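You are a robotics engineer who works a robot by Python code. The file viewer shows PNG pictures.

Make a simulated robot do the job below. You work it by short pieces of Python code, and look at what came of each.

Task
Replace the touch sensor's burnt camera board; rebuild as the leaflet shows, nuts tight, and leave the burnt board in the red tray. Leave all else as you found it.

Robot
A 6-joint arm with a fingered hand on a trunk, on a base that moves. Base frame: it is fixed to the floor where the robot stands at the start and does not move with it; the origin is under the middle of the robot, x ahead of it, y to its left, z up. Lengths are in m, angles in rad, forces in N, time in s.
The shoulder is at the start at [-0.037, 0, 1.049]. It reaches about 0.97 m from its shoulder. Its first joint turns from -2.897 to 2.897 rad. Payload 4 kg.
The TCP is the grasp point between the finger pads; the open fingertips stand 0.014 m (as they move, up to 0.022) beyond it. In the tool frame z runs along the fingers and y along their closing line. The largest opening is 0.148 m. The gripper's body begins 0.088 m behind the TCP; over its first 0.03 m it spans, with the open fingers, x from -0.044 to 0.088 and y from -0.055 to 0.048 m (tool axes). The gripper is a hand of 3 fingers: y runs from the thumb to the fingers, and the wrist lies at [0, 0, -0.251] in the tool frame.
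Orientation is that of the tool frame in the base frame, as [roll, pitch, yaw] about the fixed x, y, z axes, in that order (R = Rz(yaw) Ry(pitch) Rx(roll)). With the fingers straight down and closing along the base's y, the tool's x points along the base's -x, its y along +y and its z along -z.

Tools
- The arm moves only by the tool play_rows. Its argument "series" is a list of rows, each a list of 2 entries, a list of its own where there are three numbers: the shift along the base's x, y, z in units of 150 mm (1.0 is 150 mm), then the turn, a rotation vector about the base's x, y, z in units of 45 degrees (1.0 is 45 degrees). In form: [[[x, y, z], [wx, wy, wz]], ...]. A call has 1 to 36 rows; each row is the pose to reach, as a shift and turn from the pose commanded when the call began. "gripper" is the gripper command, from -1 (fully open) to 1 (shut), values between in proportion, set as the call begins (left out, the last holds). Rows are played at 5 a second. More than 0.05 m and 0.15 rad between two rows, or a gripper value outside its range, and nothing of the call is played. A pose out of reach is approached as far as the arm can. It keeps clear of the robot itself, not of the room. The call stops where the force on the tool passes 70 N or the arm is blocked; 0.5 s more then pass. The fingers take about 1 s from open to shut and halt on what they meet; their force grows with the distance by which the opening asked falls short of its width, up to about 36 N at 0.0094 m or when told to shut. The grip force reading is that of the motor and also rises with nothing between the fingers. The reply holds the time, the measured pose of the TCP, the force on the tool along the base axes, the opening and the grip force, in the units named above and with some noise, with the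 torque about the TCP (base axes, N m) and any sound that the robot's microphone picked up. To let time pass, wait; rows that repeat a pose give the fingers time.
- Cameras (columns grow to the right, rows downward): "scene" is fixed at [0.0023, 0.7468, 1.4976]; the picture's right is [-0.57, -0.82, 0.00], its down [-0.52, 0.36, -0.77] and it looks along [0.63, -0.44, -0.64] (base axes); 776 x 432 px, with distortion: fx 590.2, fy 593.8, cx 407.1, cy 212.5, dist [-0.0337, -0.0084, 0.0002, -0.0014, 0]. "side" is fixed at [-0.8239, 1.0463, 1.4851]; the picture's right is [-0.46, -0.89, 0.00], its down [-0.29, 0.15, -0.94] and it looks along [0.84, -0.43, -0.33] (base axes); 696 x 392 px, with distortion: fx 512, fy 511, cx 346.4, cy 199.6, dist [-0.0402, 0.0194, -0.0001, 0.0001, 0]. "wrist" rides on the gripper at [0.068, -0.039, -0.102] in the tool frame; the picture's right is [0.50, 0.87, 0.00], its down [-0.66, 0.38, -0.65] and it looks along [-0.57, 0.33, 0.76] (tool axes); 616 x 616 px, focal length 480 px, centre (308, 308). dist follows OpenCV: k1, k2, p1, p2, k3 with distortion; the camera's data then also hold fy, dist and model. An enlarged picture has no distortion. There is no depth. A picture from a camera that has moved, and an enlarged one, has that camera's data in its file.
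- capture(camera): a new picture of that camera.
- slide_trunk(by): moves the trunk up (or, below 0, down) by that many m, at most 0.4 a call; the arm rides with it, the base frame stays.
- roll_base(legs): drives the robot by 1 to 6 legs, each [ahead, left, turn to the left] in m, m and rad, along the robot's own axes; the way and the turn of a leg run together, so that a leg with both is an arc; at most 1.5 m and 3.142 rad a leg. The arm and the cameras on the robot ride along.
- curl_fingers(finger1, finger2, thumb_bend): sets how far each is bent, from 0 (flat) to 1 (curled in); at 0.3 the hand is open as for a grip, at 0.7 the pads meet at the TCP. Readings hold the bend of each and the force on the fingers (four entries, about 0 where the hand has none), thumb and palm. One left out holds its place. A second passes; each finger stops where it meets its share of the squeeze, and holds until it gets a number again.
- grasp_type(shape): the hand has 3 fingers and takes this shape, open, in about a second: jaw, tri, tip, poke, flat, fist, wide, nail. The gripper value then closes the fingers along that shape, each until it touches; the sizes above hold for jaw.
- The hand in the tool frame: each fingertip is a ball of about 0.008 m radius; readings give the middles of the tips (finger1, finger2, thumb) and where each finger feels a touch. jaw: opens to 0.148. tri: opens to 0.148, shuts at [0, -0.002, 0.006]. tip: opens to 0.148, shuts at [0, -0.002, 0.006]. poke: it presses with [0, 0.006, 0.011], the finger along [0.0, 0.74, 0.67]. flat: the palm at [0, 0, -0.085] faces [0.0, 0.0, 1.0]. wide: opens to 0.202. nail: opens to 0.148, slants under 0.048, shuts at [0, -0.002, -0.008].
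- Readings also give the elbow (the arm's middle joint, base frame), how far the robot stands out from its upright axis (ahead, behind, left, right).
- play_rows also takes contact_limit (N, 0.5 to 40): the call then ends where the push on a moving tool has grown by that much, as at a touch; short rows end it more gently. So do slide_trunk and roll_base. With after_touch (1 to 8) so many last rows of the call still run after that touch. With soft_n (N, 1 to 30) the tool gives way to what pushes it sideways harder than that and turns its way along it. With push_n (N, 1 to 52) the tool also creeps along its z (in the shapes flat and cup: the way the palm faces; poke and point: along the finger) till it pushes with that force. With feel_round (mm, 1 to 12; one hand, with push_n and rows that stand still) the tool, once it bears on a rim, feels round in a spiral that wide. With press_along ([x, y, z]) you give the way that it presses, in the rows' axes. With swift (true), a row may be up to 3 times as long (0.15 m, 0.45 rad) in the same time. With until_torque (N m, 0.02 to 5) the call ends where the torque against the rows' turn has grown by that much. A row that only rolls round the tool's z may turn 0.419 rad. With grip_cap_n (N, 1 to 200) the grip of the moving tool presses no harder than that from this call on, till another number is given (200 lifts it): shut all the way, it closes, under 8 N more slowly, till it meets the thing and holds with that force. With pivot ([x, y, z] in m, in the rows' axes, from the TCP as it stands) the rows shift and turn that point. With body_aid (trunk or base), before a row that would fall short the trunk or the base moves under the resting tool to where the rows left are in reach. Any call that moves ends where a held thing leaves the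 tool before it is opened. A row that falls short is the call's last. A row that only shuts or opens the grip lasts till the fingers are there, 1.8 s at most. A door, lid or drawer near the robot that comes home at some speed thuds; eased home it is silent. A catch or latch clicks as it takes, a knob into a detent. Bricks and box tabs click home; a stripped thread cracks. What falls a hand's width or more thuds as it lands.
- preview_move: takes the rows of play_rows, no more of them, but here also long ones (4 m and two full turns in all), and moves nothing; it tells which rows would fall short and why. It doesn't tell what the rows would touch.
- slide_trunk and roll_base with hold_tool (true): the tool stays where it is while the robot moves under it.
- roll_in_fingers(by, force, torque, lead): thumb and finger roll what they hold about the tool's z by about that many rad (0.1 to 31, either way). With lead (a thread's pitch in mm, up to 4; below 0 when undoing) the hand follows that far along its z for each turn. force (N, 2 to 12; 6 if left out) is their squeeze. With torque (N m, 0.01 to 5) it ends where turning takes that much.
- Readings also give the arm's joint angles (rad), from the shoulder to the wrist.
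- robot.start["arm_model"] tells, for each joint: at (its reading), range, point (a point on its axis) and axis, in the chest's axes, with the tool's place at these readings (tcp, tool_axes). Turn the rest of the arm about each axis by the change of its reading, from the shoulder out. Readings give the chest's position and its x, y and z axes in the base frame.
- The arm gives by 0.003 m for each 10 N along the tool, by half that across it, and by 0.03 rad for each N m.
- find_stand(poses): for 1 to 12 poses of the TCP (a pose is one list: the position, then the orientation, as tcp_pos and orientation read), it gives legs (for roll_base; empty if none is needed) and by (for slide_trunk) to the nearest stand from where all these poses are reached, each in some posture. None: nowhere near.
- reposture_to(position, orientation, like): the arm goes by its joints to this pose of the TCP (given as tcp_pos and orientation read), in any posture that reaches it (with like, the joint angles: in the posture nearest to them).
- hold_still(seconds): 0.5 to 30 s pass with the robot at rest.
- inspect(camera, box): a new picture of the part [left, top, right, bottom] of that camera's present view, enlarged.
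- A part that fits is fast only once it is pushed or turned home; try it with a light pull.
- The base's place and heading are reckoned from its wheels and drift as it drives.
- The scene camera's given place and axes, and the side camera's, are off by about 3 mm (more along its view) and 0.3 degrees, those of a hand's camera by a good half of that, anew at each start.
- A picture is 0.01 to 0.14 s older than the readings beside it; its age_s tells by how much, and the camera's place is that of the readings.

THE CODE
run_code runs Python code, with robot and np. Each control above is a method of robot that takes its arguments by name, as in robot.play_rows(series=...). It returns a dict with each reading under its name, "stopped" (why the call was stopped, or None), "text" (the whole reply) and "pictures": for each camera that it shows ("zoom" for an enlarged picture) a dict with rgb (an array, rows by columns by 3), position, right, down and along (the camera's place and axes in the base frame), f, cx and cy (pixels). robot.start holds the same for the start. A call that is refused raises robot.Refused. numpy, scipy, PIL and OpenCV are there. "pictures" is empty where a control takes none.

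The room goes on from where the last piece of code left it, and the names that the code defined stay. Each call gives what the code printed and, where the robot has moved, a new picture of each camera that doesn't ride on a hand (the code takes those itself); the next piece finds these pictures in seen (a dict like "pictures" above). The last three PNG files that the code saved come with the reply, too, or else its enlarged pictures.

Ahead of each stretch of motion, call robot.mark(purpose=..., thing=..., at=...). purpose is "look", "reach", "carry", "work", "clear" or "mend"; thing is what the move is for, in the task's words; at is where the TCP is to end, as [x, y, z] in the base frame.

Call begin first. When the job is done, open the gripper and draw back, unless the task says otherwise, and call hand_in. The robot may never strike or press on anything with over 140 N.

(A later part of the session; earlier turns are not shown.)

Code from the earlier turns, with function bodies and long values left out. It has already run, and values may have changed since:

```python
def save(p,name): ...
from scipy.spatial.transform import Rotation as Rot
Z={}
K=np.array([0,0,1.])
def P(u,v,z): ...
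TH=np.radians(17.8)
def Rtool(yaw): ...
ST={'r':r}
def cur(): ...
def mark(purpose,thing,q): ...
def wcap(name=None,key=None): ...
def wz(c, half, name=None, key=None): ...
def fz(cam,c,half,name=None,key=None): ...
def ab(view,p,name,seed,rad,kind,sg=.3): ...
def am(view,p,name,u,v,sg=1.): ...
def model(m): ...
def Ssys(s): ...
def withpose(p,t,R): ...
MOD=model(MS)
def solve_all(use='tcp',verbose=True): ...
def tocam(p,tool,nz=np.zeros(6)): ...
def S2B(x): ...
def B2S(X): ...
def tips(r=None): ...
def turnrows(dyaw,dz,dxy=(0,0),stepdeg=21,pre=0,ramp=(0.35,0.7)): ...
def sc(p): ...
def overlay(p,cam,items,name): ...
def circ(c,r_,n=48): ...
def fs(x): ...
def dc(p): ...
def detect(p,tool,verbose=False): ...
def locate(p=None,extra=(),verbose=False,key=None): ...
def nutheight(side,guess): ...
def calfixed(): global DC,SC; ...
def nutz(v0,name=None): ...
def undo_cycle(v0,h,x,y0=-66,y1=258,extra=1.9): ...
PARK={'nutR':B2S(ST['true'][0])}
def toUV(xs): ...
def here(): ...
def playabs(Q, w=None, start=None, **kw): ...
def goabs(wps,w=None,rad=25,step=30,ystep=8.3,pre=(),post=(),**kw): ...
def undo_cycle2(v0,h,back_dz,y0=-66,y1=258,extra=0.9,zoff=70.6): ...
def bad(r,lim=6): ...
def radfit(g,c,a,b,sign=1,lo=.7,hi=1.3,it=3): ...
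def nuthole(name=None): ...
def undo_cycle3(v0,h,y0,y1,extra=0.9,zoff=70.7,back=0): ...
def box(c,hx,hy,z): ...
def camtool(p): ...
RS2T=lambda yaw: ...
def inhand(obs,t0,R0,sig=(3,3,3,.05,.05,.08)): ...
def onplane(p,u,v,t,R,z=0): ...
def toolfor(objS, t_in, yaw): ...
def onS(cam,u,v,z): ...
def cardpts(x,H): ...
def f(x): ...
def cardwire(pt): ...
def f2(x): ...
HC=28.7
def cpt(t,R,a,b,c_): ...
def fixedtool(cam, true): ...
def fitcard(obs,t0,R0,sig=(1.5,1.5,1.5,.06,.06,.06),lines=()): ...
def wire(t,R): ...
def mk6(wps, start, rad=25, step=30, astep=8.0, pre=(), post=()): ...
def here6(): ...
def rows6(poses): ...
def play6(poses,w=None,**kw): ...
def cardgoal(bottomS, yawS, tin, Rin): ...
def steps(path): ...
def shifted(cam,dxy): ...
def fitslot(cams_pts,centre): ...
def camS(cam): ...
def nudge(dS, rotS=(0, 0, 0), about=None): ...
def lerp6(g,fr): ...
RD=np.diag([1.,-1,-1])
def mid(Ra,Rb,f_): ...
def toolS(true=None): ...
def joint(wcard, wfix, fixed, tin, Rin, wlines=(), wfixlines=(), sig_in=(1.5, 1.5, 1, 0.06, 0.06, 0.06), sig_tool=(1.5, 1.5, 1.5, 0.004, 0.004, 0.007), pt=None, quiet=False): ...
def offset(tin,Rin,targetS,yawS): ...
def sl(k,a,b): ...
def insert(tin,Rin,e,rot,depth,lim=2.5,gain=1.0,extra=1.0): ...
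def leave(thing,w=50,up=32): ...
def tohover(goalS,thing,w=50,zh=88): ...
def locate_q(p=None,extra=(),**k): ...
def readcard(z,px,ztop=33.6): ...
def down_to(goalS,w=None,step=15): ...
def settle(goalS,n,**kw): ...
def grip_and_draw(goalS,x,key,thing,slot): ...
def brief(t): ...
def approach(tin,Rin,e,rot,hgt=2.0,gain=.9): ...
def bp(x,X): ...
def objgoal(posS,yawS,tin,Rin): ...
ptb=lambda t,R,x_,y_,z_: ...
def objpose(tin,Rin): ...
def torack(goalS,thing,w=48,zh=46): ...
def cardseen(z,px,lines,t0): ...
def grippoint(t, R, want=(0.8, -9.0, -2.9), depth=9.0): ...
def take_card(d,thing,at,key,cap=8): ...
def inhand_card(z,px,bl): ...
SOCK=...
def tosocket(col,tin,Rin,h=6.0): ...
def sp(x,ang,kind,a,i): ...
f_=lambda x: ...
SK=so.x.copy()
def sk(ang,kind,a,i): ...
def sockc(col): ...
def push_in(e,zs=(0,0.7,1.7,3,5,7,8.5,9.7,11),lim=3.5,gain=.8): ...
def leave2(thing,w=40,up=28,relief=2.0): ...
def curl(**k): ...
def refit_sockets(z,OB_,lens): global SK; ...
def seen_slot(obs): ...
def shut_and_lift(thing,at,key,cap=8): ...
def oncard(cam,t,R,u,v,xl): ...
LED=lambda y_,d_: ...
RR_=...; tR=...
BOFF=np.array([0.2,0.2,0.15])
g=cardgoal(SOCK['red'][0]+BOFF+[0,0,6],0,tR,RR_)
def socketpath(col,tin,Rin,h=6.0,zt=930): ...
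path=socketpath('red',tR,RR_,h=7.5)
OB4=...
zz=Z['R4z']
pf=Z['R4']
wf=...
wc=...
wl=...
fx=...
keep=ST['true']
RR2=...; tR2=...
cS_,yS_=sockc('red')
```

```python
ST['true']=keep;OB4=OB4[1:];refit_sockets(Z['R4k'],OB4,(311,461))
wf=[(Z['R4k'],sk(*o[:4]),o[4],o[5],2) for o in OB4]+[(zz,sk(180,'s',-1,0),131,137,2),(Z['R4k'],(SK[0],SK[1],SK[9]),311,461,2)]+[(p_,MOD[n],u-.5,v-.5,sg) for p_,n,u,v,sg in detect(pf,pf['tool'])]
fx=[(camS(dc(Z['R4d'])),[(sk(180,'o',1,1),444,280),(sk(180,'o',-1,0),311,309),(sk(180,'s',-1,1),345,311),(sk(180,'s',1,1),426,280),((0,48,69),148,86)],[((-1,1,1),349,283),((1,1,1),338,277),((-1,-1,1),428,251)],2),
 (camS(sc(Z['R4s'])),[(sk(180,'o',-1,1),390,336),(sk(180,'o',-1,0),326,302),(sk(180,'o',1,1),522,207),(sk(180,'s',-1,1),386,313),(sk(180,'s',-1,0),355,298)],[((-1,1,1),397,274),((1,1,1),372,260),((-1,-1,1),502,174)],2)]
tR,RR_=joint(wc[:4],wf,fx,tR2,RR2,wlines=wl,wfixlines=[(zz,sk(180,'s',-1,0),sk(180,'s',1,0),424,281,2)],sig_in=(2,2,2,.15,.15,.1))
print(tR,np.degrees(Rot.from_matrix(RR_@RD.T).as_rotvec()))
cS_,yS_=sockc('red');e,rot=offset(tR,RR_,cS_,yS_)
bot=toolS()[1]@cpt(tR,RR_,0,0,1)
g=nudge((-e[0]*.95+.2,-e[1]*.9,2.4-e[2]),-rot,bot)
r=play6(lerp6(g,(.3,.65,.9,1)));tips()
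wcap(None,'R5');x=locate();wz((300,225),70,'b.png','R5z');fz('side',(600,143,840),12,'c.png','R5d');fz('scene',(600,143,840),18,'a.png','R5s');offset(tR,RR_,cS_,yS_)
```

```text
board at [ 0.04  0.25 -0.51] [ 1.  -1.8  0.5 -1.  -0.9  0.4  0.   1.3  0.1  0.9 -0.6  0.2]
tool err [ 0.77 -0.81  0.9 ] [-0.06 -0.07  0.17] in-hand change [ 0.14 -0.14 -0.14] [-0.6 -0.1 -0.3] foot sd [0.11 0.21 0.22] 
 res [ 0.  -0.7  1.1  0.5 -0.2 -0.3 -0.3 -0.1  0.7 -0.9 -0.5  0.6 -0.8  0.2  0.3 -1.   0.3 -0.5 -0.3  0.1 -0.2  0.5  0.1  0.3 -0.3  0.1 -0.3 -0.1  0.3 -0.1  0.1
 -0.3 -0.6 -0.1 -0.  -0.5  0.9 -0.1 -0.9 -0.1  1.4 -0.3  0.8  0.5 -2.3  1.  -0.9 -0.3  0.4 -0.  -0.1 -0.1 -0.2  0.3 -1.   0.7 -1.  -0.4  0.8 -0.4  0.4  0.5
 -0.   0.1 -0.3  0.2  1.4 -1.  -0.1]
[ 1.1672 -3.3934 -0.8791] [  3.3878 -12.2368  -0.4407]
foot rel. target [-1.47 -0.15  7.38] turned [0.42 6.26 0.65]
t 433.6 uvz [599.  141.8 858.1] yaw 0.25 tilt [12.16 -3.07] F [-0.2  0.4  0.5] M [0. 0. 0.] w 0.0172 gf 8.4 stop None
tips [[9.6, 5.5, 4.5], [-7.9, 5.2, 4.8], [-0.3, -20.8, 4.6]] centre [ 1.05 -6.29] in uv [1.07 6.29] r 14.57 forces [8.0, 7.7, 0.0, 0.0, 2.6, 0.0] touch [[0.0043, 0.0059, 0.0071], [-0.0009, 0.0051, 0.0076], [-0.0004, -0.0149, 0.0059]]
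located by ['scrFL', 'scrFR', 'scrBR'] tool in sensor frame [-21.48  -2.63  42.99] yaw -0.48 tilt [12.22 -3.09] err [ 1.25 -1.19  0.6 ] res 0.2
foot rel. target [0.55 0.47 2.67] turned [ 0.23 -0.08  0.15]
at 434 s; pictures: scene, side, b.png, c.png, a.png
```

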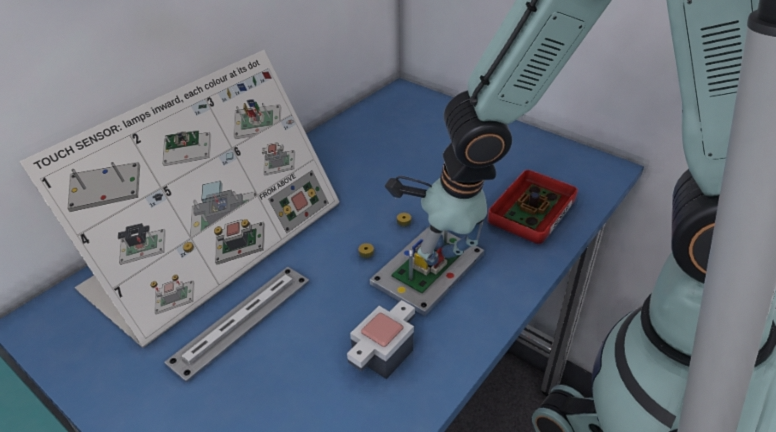

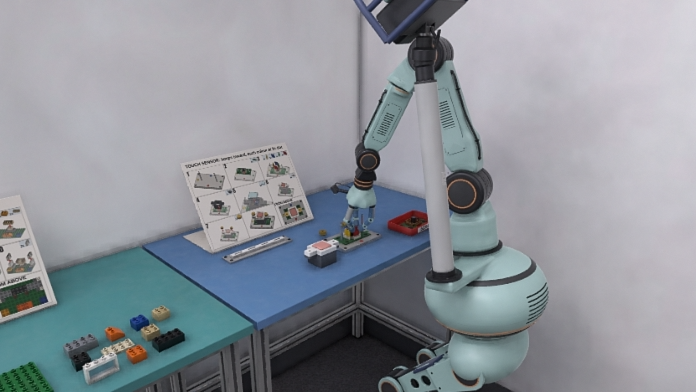

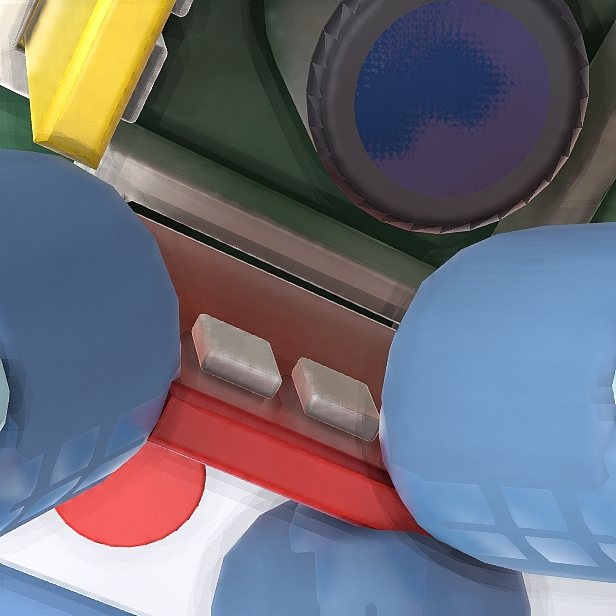

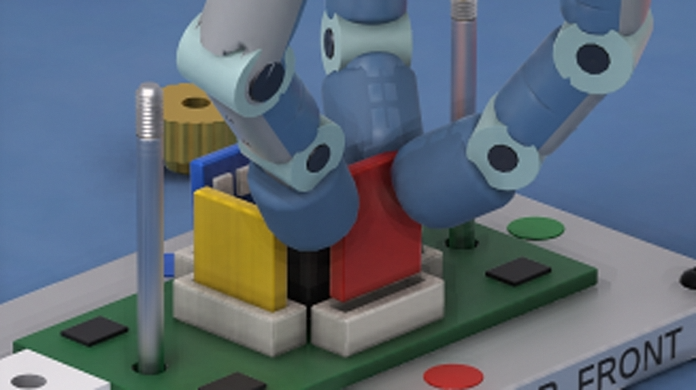

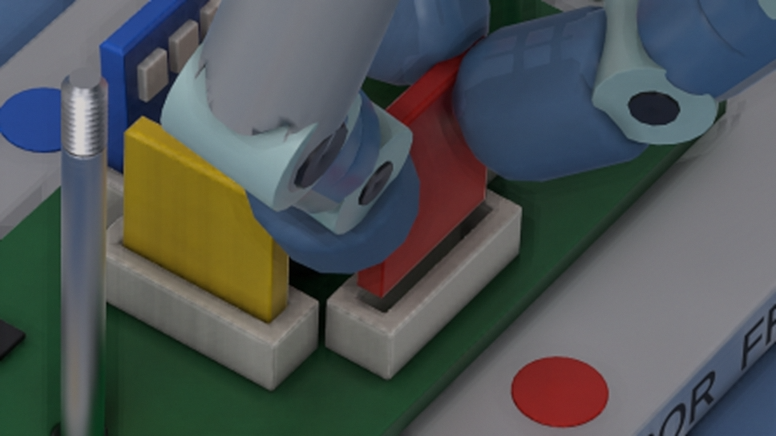

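```python
zz=Z['R5z'];pf=Z['R5']
wf=[(zz,(SK[0],SK[1],SK[9]),452,96,3)]+[(p_,MOD[n],u-.5,v-.5,sg*2) for p_,n,u,v,sg in detect(pf,pf['tool'])]
wc=[(zz,LED(9.54,7.87),203,313,2),(zz,LED(4.88,7.9),269,342,2),(zz,LED(2.68,7.87),304,357,2),(zz,LED(-2,7.9),369,387,2)]
wl=[(zz,(1,1,1),(1,-1,1),137,214,1.5),(zz,(1,1,1),(1,-1,1),394,330,1.5),(zz,(-1,1,0),(-1,-1,0),149,439,1.5),(zz,(-1,1,0),(-1,-1,0),293,502,1.5)]
fx=[(camS(dc(Z['R5d'])),[(sk(180,'o',1,1),444,280),(sk(180,'o',-1,0),311,309),(sk(180,'s',-1,1),345,311),(sk(180,'s',1,1),426,280)],[((-1,1,1),342,304),((1,1,1),331,297),((-1,-1,1),421,272)],2),
 (camS(sc(Z['R5s'])),[(sk(180,'o',-1,1),390,336),(sk(180,'o',-1,0),326,302),(sk(180,'o',1,1),522,207),(sk(180,'s',-1,1),386,313),(sk(180,'s',-1,0),355,298)],[((-1,1,1),382,298),((1,1,1),358,284),((-1,-1,1),487,197)],1.5)]
tR,RR_=joint(wc,wf,fx,tR,RR_,wlines=wl,wfixlines=[(zz,sk(180,'s',-1,0),sk(180,'s',1,0),132,200,1.5),(zz,sk(180,'s',-1,0),sk(180,'s',1,0),398,324,1.5)],sig_in=(.6,.6,.6,.03,.03,.03))
e,rot=offset(tR,RR_,cS_,yS_)
T=np.array(ST['r']['fingertips'])*1000;tt,RT=toolS();print('finger centres in S',[(tt+RT@t).round(1) for t in T])
```

```text
tool err [ 0.5  -0.53  0.22] [-0.07 -0.09  0.04] in-hand change [-0.08  0.17  0.27] [-0.4 -0.1 -0.3] foot sd [0.1  0.19 0.2 ] 
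 res [ 0.2 -0.6  1.2  0.1 -0.5 -0.2 -0.2 -0.6  0.7 -1.  -1.3  0.2 -0.3  0.2 -0.  -0.   0.3 -0.2  0.2 -0.1  0.3 -0.4 -0.1 -0.1 -0.3  0.7  0.1 -1.   0.   1.2 -0.2
  0.6  0.9 -0.9 -0.4  0.   0.  -0.7 -0.1 -0.2  0.2 -1.3  0.8 -1.2 -0.7  1.  -0.6  0.5  0.5  0.   0.5 -0.1  0.   0.5 -0.7  0.2]
foot rel. target [0.39 0.12 2.31] turned [-0.27 -0.05  0.36]
finger centres in S [array([-11.4,  -8.4,  40.9]), array([-28.4,  -8. ,  36.8]), array([-20.5,  17.9,  37.2])]
at 434 s; pictures: none, as the robot has not moved
```

```python
g=nudge((-0.38,-0.1,0))
r=play6([(g[0]+[0,0,dz],g[1]) for dz in (-0.5,-1.4,-2.5,-4,-5.7,-7.3,-8.7)],contact_limit=3);tips()
wcap(None,'R6');x=locate();wz((300,225),70,'b.png','R6z');fz('side',(600,143,840),12,'c.png','R6d');fz('scene',(600,143,840),18,'a.png','R6s');offset(tR,RR_,cS_,yS_)
```

```text
t 435.5 uvz [598.  141.3 850.4] yaw 0.25 tilt [12.16 -3.07] F [-0.6  0.3 -0.1] M [-0.03 -0.01  0.03] w 0.017 gf 7.6 stop None
tips [[9.6, 5.5, 4.5], [-7.9, 5.2, 4.8], [-0.3, -20.8, 4.6]] centre [ 1.05 -6.29] in uv [1.07 6.29] r 14.57 forces [7.9, 7.5, 0.1, 0.1, 2.6, 0.0] touch [[0.004, 0.0051, 0.0071], [-0.0016, 0.0045, 0.007], [-0.0002, -0.015, 0.0061]]
located by ['scrFL', 'scrFR', 'scrBR'] tool in sensor frame [-22.18  -3.24  35.29] yaw -0.51 tilt [12.21 -3.08] err [ 1.57 -1.29  0.59] res 0.3
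foot rel. target [-0.23 -0.53 -5.31] turned [-0.2   0.02  0.33]
at 436 s; pictures: scene, side, b.png, c.png, a.png
```

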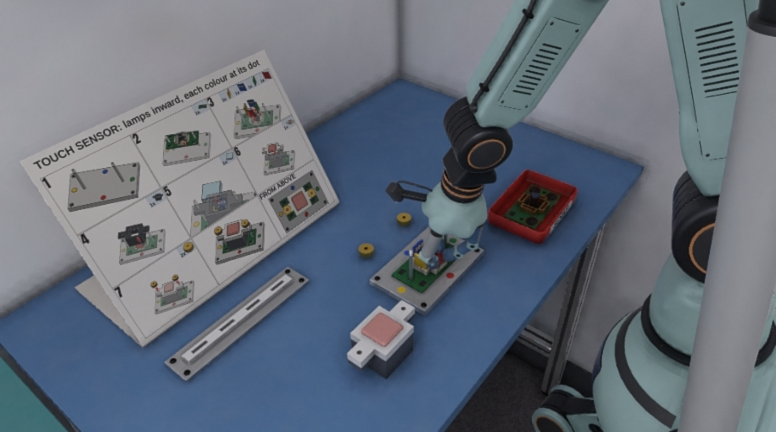

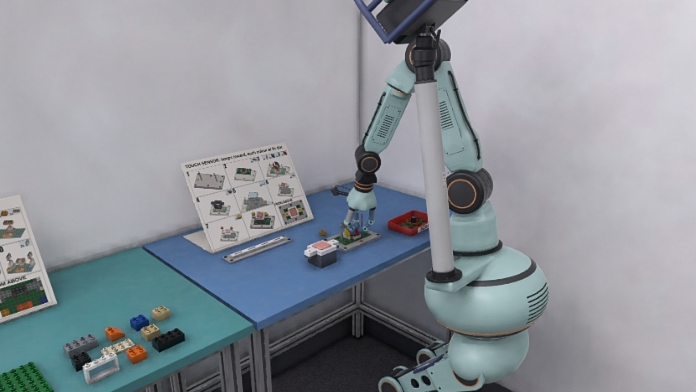

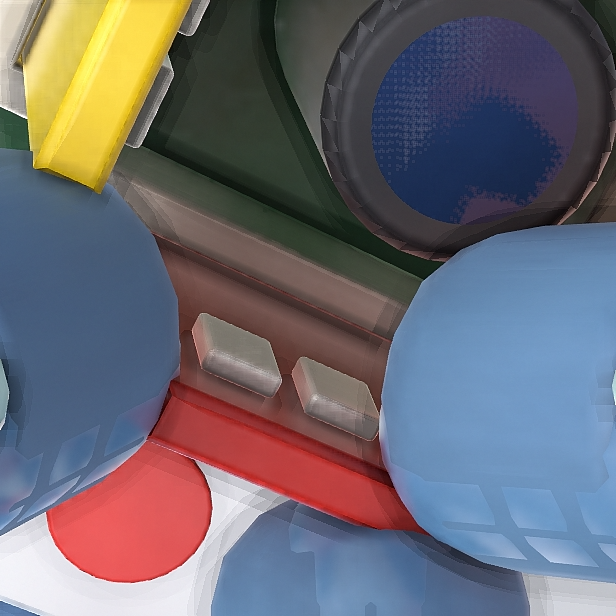

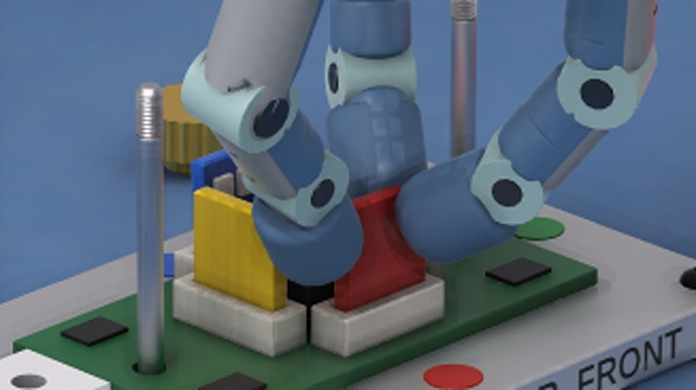

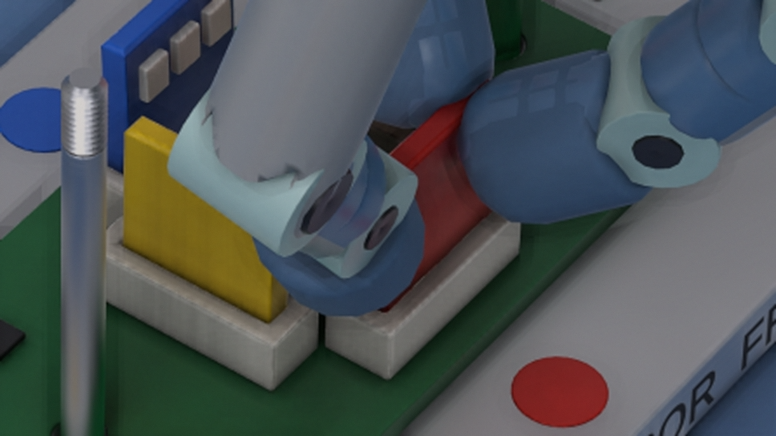

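```python
g=nudge((0.1,0.3,0))
r=play6([(g[0]+[0,0,dz],g[1]) for dz in (-0.8,-1.6)],contact_limit=3);tips()
keep=ST['true'];mark('clear','red lamp board',here()+[0,0,13,0])
curl(finger1=0.675,finger2=0.63,thumb_bend=0.59);ST['true']=keep
wcap(None,'R7');x=locate();wz((300,225),70,'b.png','R7z');fz('side',(600,143,840),12,'c.png','R7d');fz('scene',(600,143,840),18,'a.png','R7s')
```

```text
t 436.4 uvz [599.2 142.8 849.3] yaw 0.25 tilt [12.16 -3.07] F [-0.1 -0.4 -0.5] M [ 0.01 -0.   -0.04] w 0.0167 gf 7.9 stop None
tips [[9.3, 6.5, 6.0], [-5.5, 4.4, 4.2], [-0.3, -20.8, 4.6]] centre [ 3.65 -6.85] in uv [3.61 6.85] r 14.5 forces [8.1, 7.5, 0.0, 0.0, 2.4, 0.1] touch [[0.0037, 0.0054, 0.0071], [-0.0014, 0.0054, 0.0073], [0.0009, -0.015, 0.0064]]
t 437.8 uvz [599.2 142.6 849.4] yaw 0.25 tilt [12.16 -3.07] F [-0.5 -0.8  0.5] M [-0.02  0.01 -0.01] w 0.0215 gf 0.1 stop None
[0.67, 0.65, 0.59]
tips [[11.2, 6.8, 5.8], [-14.7, 9.2, 5.1], [0.3, -27.4, 4.9]] centre [-3.18 -7.45] in uv [-3.06  7.43] r 20.25 forces [0.1, 0.0, 0.0, 0.0, 0.0, 0.0] touch None
located by ['red', 'yellow', 'scrFL', 'scrFR', 'scrBR'] tool in sensor frame [-22.08  -2.67  33.66] yaw -0.53 tilt [12.19 -3.02] err [ 0.51 -2.03 -0.03] res 1.0
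at 438 s; pictures: scene, side, b.png, c.png, a.png
```

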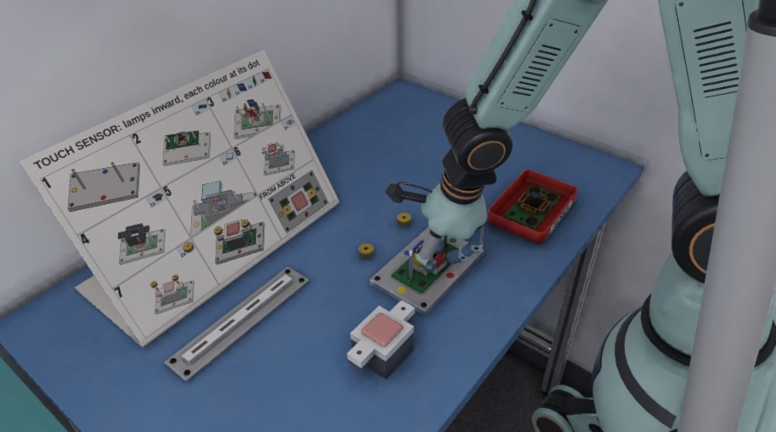

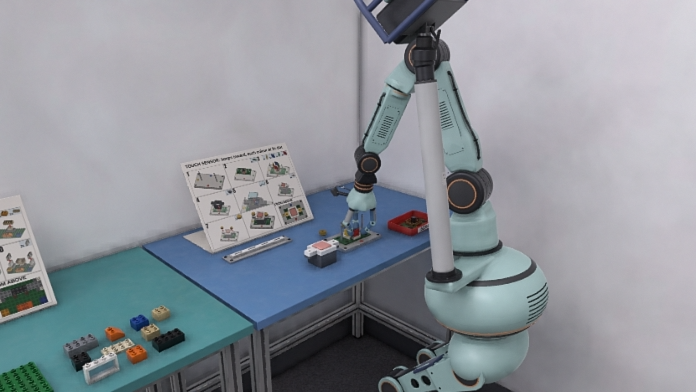

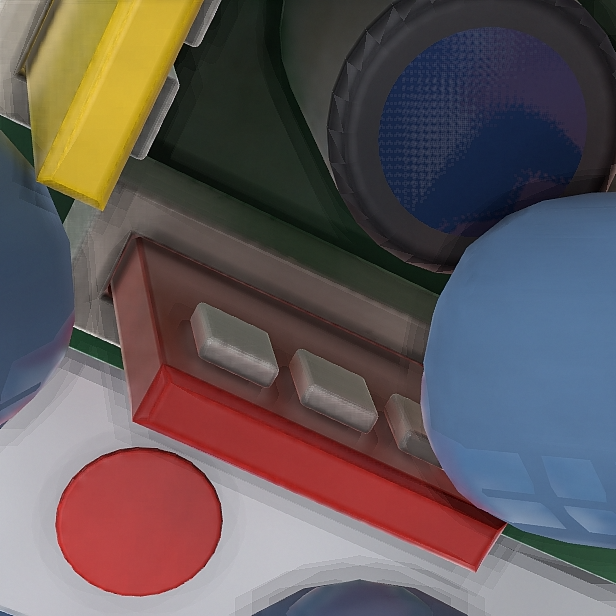

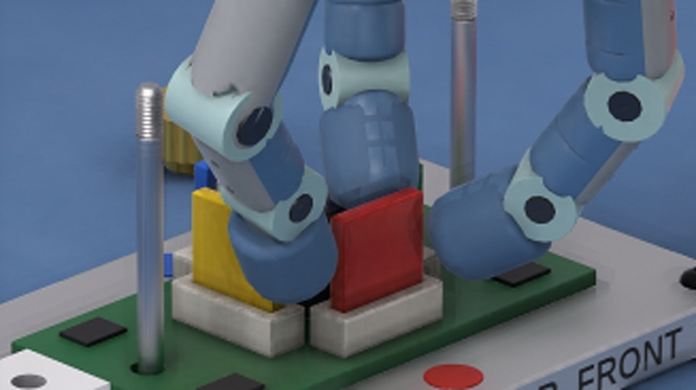

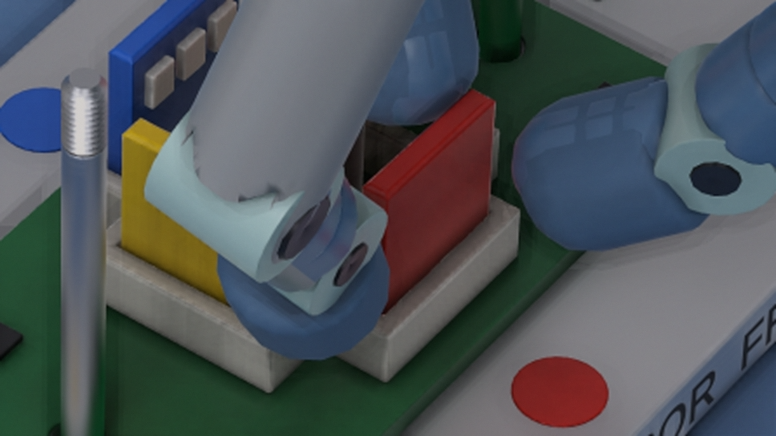

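```python
T=np.array(ST['r']['fingertips'])*1000;tt,RT=toolS();f1=tt+RT@T[0];print(f1)
d=np.array([-21.0,0.3,43.5])-f1
p0,R0_=here6();g=nudge(d)
rows=[(p0+[0,0,dz],R0_) for dz in (1.5,6,11)]+[(p0+(g[0]-p0)*[f_,f_,0]+[0,0,d[2]+.8],R0_) for f_ in (.3,.75)]+[g]
r=play6(rows);tips()
wcap(None,'R8');x=locate();T=np.array(ST['r']['fingertips'])*1000;tt,RT=toolS();f1=tt+RT@T[0];print(f1)
if np.hypot(f1[0]+21,f1[1])<3:
    mark('work','red lamp board: press home',here()+[0,0,-4,0])
    g=nudge(((-21-f1[0])*.7,0,0))
    r=play6([(g[0]+[0,0,dz],g[1]) for dz in (-1.2,-2.5,-3.7,-5,-6.2,-7.4)],contact_limit=4.5);tips()
    wcap(None,'R9');x=locate();T=np.array(ST['r']['fingertips'])*1000;tt,RT=toolS();print(tt+RT@T[0])
fz('side',(600,143,840),12,'c.png','R9d');fz('scene',(600,143,840),18,'a.png','R9s')
```

```text
[-10.0474  -9.8818  30.742 ]
t 439.4 uvz [588.3 151.9 861.8] yaw 0.25 tilt [12.16 -3.07] F [0.1 0.7 0.1] M [-0.01  0.01  0.  ] w 0.0215 gf 0.0 stop None
tips [[11.8, 6.9, 6.6], [-17.5, 10.4, 6.0], [0.3, -27.4, 4.9]] centre [-4.68 -6.65] in uv [-4.52  6.62] r 21.34 forces [0.0, 0.1, 0.0, 0.1, 0.0, 0.0] touch None
located by ['red', 'scrFL'] tool in sensor frame [-32.18   7.22  46.83] yaw -0.47 tilt [12.18 -3.08] err [ 1.12 -1.65  0.74] res 0.2
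[-19.3937  -0.1334  43.2698]
t 441.1 uvz [587.2 151.1 857.7] yaw 0.25 tilt [12.16 -3.07] F [ 0.2 -0.1  2.1] M [-0.03 -0.04 -0.02] w 0.0212 gf 1.7 stop stopped in row 6: the force on the tool changed by as much as was asked; the commanded pose now lies on the row's line, as far along as the tool got
    ["stopped in row 6: the force on the tool changed by as much as was asked; the commanded pose now lies on the row's line, as far along as the tool got"]
tips [[11.2, 6.1, 5.6], [-17.5, 10.4, 6.0], [0.3, -27.4, 4.9]] centre [-5.44 -7.01] in uv [-5.26  6.98] r 21.18 forces [2.8, 0.0, 0.0, 0.1, 0.1, 0.2] touch [[0.0086, 0.0065, 0.0149], None, None]
located by ['red', 'scrFL'] tool in sensor frame [-33.59   7.41  42.46] yaw -0.51 tilt [12.18 -3.07] err [ 0.81 -0.68  0.46] res 0.2
[-21.582    0.9085  39.6995]
at 442 s; pictures: scene, side, c.png, a.png
```

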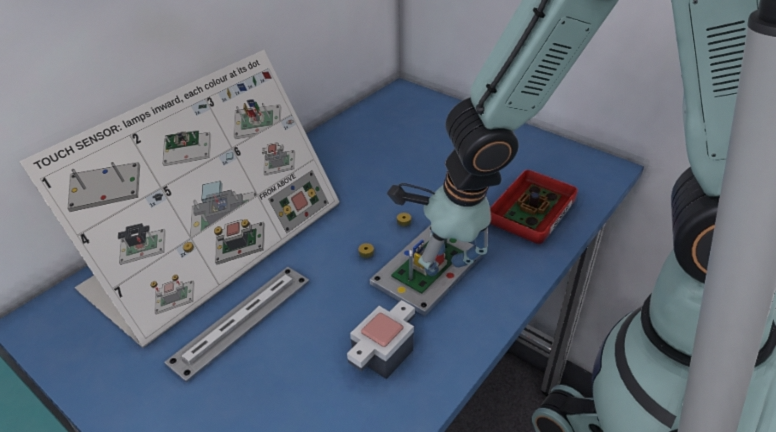

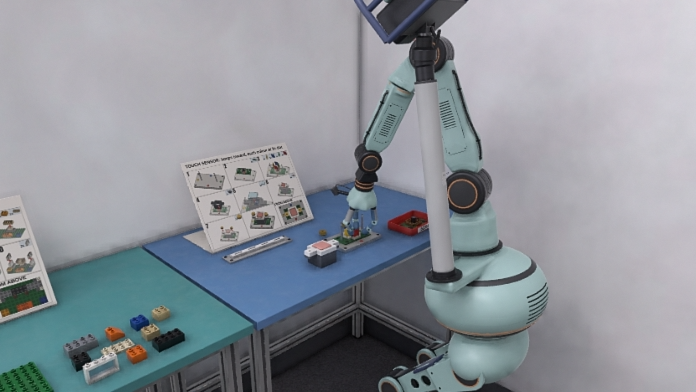

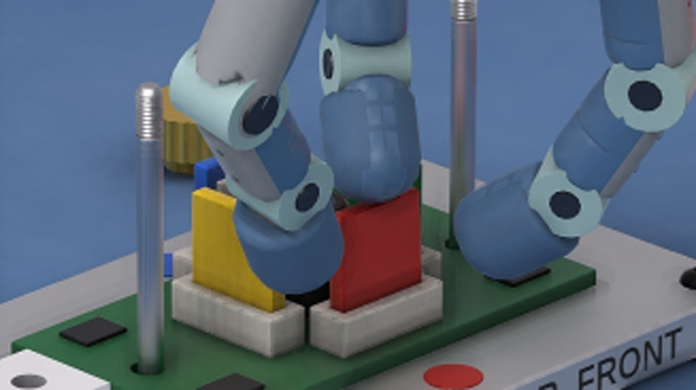

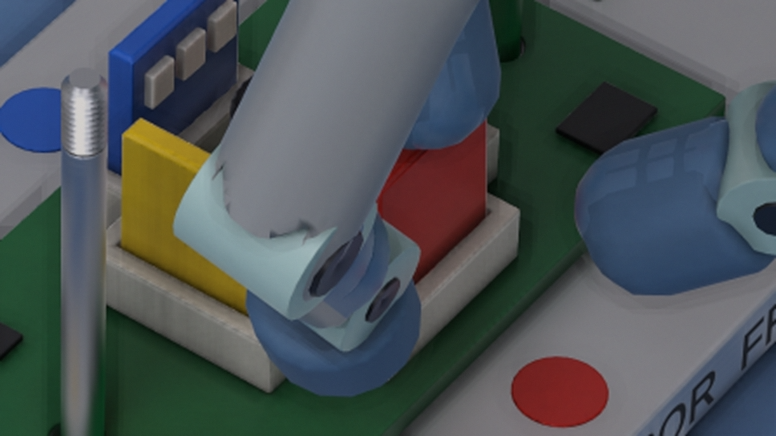

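```python
save(Z['stack6'],'a.png');fz('scene',(569,319,835),40,'b.png','K0s');fz('side',(569,319,835),20,'c.png','K0d')
for k in('stack3','stack4','stack5','stack6','stack7','stack8'): print(k,toolS(Z[k]['tool'])[0].round(1))
print(PARK)
```

```text
stack3 [-49.2 176.   40.5]
stack4 [-50.2 176.5  30.8]
stack5 [-1.1 -0.  31.8]
stack6 [-0.6  0.4 83.8]
stack7 [-50.7 176.7  14.2]
stack8 [-49.6 177.3  78.8]
{'nutR': array([101.05  , -65.592 ,   2.6557]), 'nutL': array([103.95  ,  34.7432,   0.3926]), 'stack': array([-50.2726, 176.3143,  15.3556,  90.1   ]), 'red': (array([780.493 , 465.5953, 837.6   ]), array([[-0.913 , -0.185 , -0.3637],
       [-0.292 ,  0.9187,  0.2659],
       [ 0.285 ,  0.3489, -0.8928]]))}
at 442 s; pictures: a.png, b.png, c.png
```

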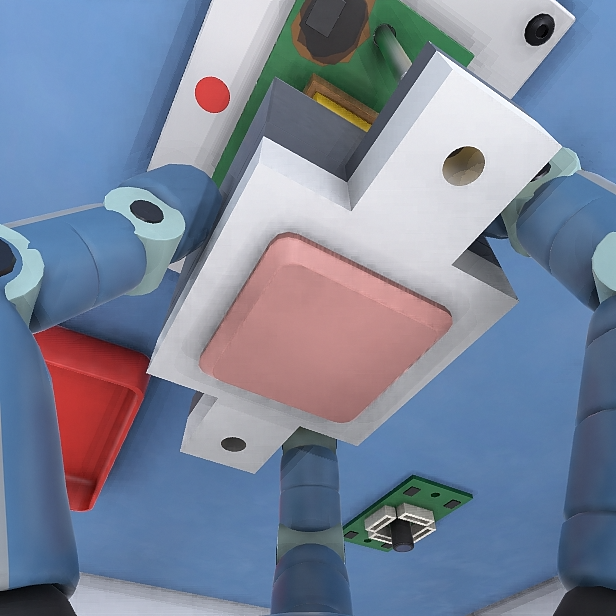

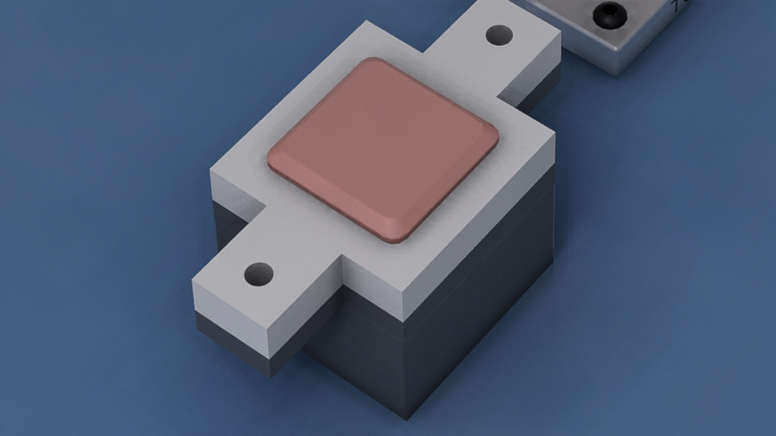

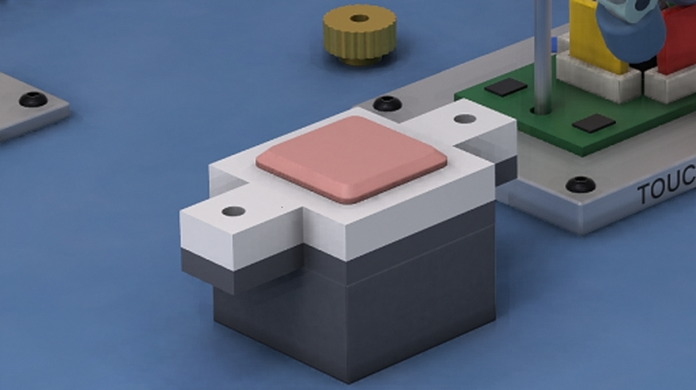

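```python
gK=np.array([-50.3,176.5,15.4,90.1]);tg=toUV([gK[0],gK[1],66,gK[3]]);Rg=Rtool(tg[3]);p0,R0_=here6()
mark('clear','red lamp board',np.r_[p0[:2],p0[2]+45])
Rl=Rtool(6)
path=mk6([(p0+[0,0,14],R0_),(p0+[-4,0,48],mid(R0_,Rl,.9))],(p0,R0_),rad=8,step=22,astep=7.3)
r=play6(path)
wcap('a.png','C0');x=locate();wz((335,150),100,'b.png','C0z')
mark('reach','housing with window and cover',toUV(gK));p0,R0_=here6()
path=mk6([(p0+[-6,45,12],mid(R0_,Rg,.3)),(tg[:3]+[0,-20,32],mid(R0_,Rg,.92)),(tg[:3],Rg)],(p0,R0_),rad=25,step=28,astep=7.6)
r=play6(path,w=88);tips()
wcap('c.png','K1')
```

```text
t 442.9 uvz [582.3 154.5 904.2] yaw 5.29 tilt [ 1.26 -0.61] F [-0.3  0.8 -0.2] M [0.   0.01 0.  ] w 0.0217 gf 0.1 stop None
located by ['red', 'scrFL'] tool in sensor frame [-38.31   9.67  88.76] yaw 4.46 tilt [ 1.3  -0.68] err [ 0.97 -1.85  0.27] res 0.2
t 446.1 uvz [567.6 318.7 883.8] yaw 90.72 tilt [-0.32 -0.41] F [-0.3 -0.4  0.2] M [-0.    0.03 -0.02] w 0.0875 gf 0.0 stop None
tips [[45.4, 26.1, 5.6], [-45.6, 25.4, 5.9], [0.3, -52.3, 6.5]] centre [ 0.1  -0.01] in uv [-0.01  0.1 ] r 52.29 forces [0.1, 0.1, 0.0, 0.0, 0.1, 0.1] touch None
at 446 s; pictures: scene, side, a.png, b.png, c.png
```

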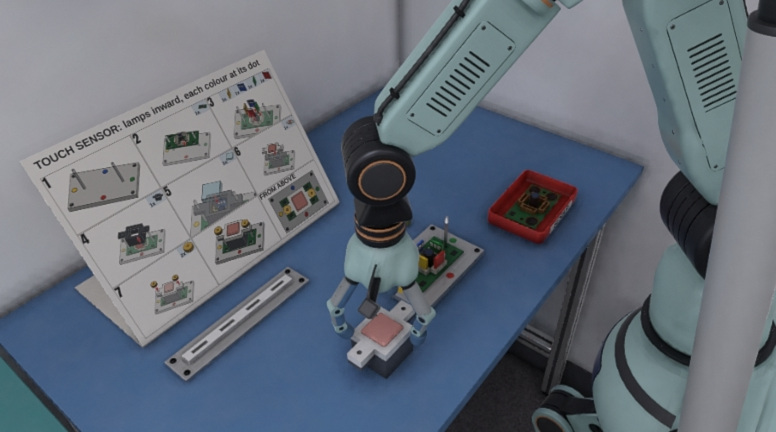

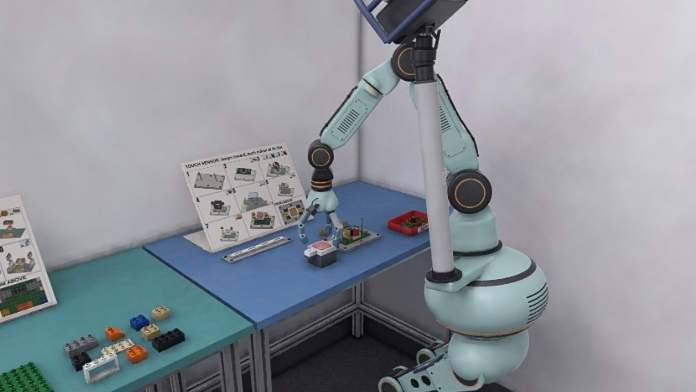

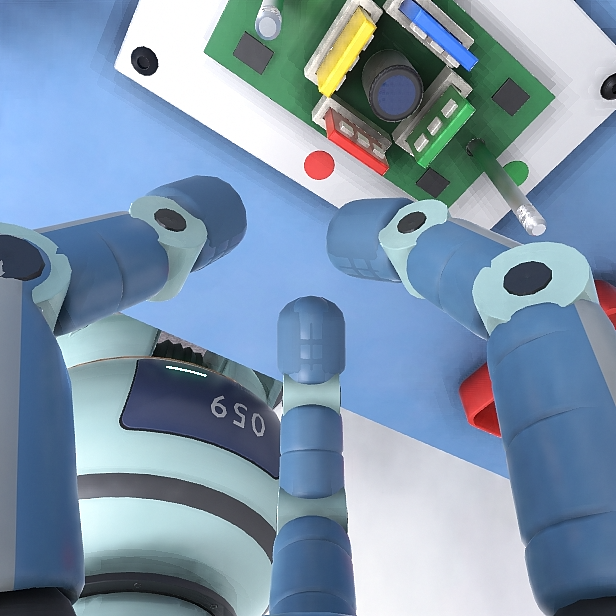

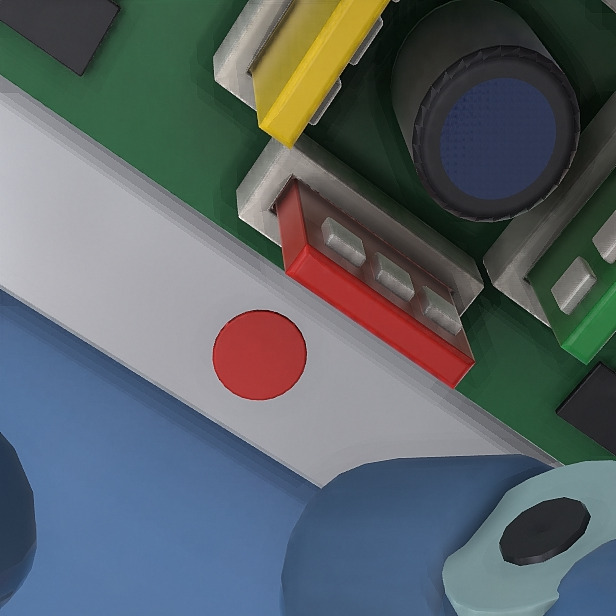

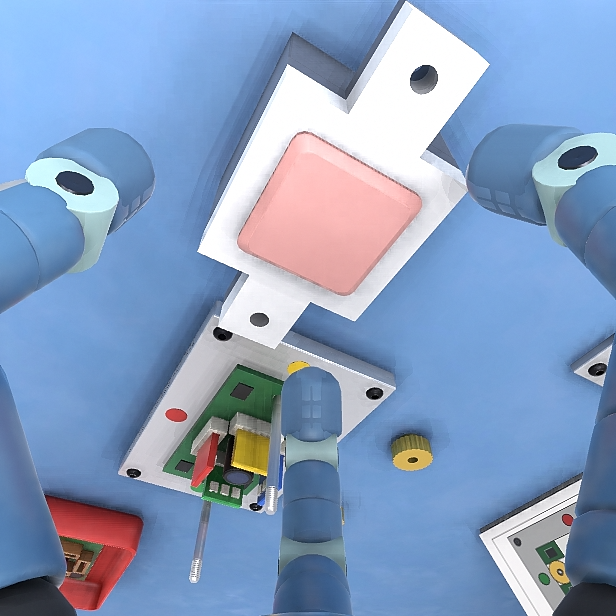

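```python
pf=Z['K1']
def coverfit(ob,t0,sig=(5,5,5,.008,.008,.05),R0=None):
    return inhand(ob,np.array(t0,float),RS2T(90) if R0 is None else R0,sig=sig)
ob=[(pf,(-30.92,30.92,0),287.5,65.5,.8),(pf,(30.92,-30.92,0),355.5,320.5,.8),(pf,(-30.92,-30.92,0),198.5,251.5,.8),(pf,(-11.94,30.92,0),349.5,113.5,1.2),(pf,(0,48,0),424.5,79.5,.8),(pf,(0,-48,0),260,320.3,.8),(pf,(11.94,58.8,0),490.5,64.5,.8),(pf,(11.94,-58.8,0),274.5,349.5,.8),(pf,(-11.94,-58.8,0),218.5,326.5,.8)]
tK,RK=coverfit(ob,[0,0,27]);ST['true']=cur();tt,RT=toolS();print(tt+RT@tK,np.degrees(Rot.from_matrix(RT@RK).as_rotvec()))
wz((235,460),60,'a.png','C1z');fz('side',(622,143,835),12,'b.png','C1d')
```

```text
in hand at [ 1.23  4.74 28.23] rot deg [-0.22 -0.19 -0.02] res [ 0.1 12.8 -0.3  0.8 -0.6 -0.4  0.3  0.2  1.2 -1.3 -0.4 -0.6 -0.5 -0.6  0.6 -0.5 -0.4  0.1]
[-47.022  177.0033  39.8272] [-0.595   0.0984 -0.0756]
at 446 s; pictures: a.png, b.png
```

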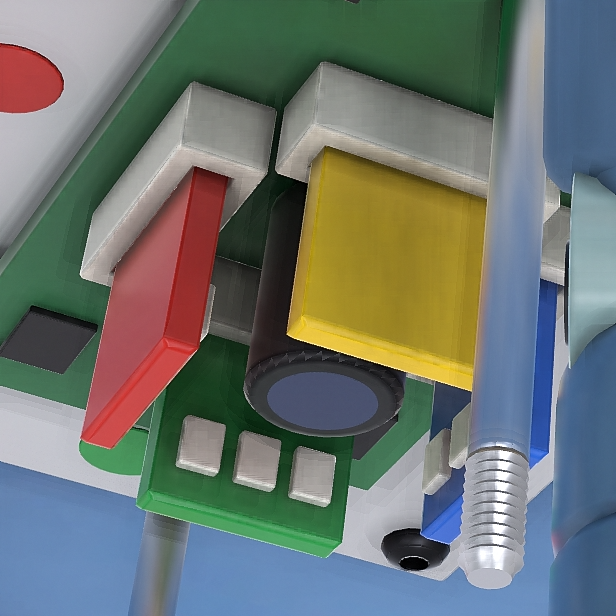

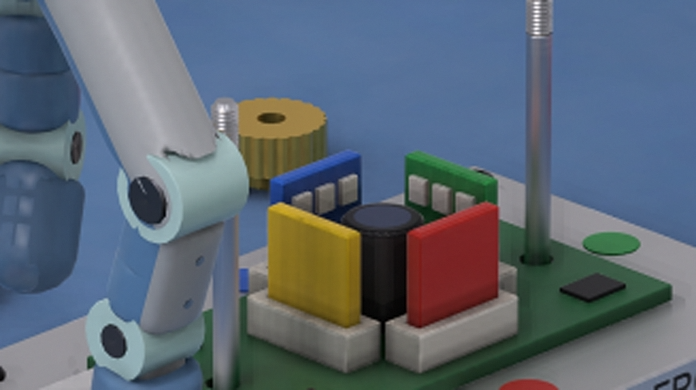

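```python
save(Z['open_d'],'b.png')
c=tt+RT@tK;gK=np.array([c[0]-1.5,c[1],c[2]-24.9,90.0]);print(gK)
down_to(gK,step=14);tips()
wcap('a.png','K2');fz('scene',(569,319,835),40,'c.png','K2s')
```

```text
[-48.522  177.0033  14.9272  90.    ]
t 447.7 uvz [570.9 319.1 828.6] yaw 90.60 tilt [0.09 0.06] F [-0.3 -0.7  0. ] M [ 0.03  0.01 -0.02] w 0.0876 gf 0.1 stop None
tips [[45.4, 26.1, 5.6], [-45.6, 25.4, 5.9], [0.3, -52.3, 6.5]] centre [ 0.1  -0.01] in uv [-0.01  0.1 ] r 52.29 forces [0.1, 0.1, 0.0, 0.1, 0.0, 0.0] touch None
at 448 s; pictures: scene, side, b.png, a.png, c.png
```

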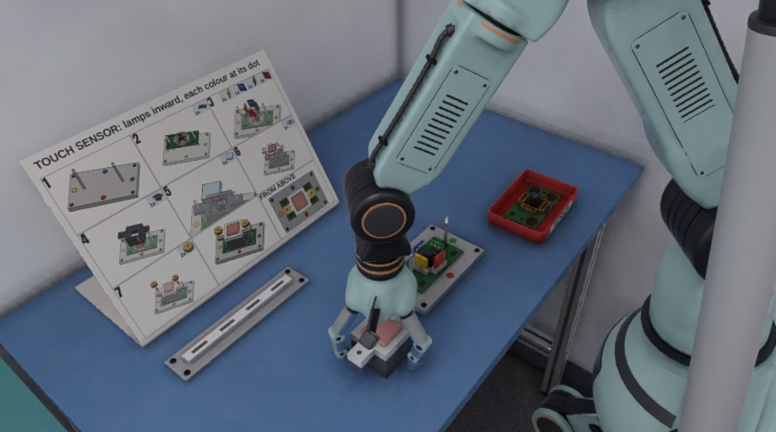

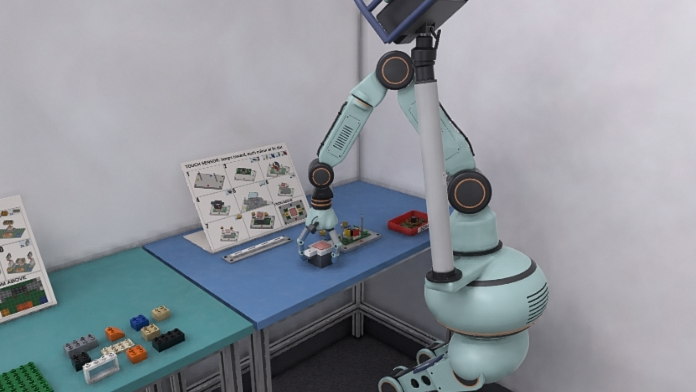

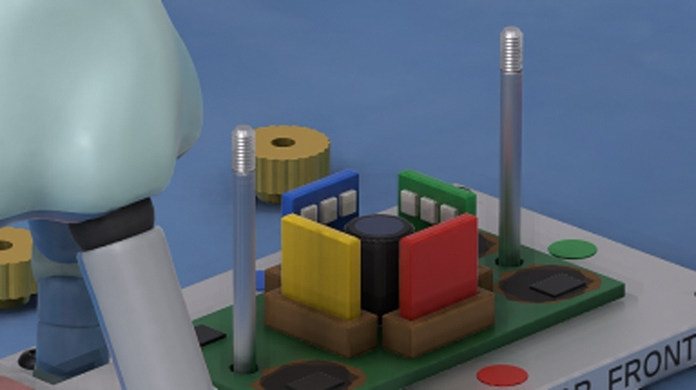

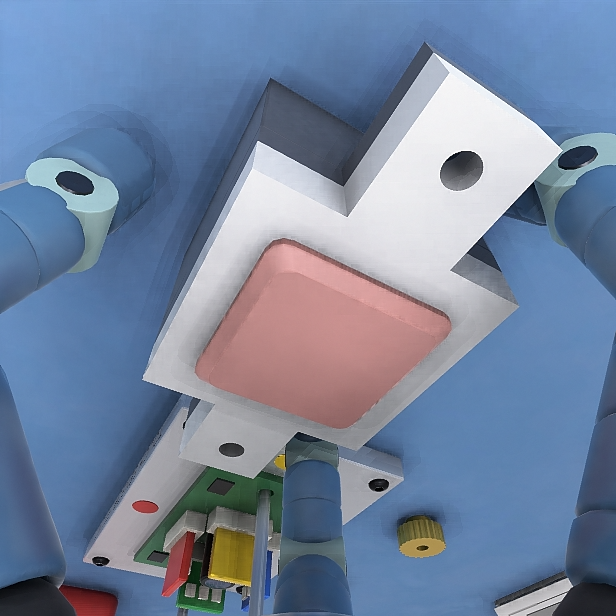

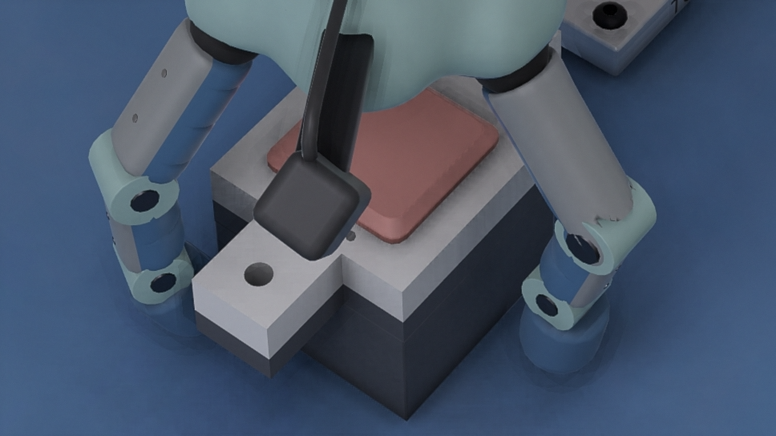

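```python
p0,R0_=here6();r=play6([(p0,R0_)]*6,w=0,grip_cap_n=9.5);tips()
if min(r['finger forces'][i] for i in(0,1,4))>2 and not bad(r,5):
    mark('carry','housing with window and cover: onto the studs',toUV([-3,0,31,90]));r=play6([(p0+[0,0,dz],R0_) for dz in (0.7,2.5,6,12)]);tips()
else: print('CHECK')
wcap('a.png','K3');fz('side',(569,319,845),20,'c.png','K3d')
```

```text
t 450.3 uvz [571.  319.2 828.5] yaw 90.60 tilt [0.09 0.06] F [-0.5  0.7 -0.2] M [-0.01 -0.02 -0.04] w 0.0617 gf 9.3 stop None
    ['mean force: [0.06, -0.02, 0.1]']
tips [[36.0, 19.3, 5.3], [-37.3, 20.7, 5.0], [-0.2, -35.2, 5.4]] centre [-0.94  4.57] in uv [ 4.58 -0.9 ] r 39.77 forces [7.9, 7.8, 0.1, 0.0, 6.9, 0.0] touch [[0.0297, 0.0201, 0.0056], [-0.0327, 0.021, 0.0058], [-0.0002, -0.0291, 0.0047]]
t 451.6 uvz [572.7 320.4 842.7] yaw 90.60 tilt [0.09 0.06] F [ 0.1  0.8 -0.5] M [-0.01  0.01  0.  ] w 0.0616 gf 9.4 stop None
tips [[36.0, 19.3, 5.3], [-36.6, 20.7, 5.9], [-0.2, -35.2, 5.4]] centre [-0.6   4.34] in uv [ 4.35 -0.56] r 39.54 forces [8.6, 8.6, 0.0, 0.0, 6.4, 0.1] touch [[0.0313, 0.0201, 0.0067], [-0.0312, 0.0215, 0.0059], [0.0001, -0.0289, 0.0052]]
at 452 s; pictures: scene, side, a.png, c.png
```

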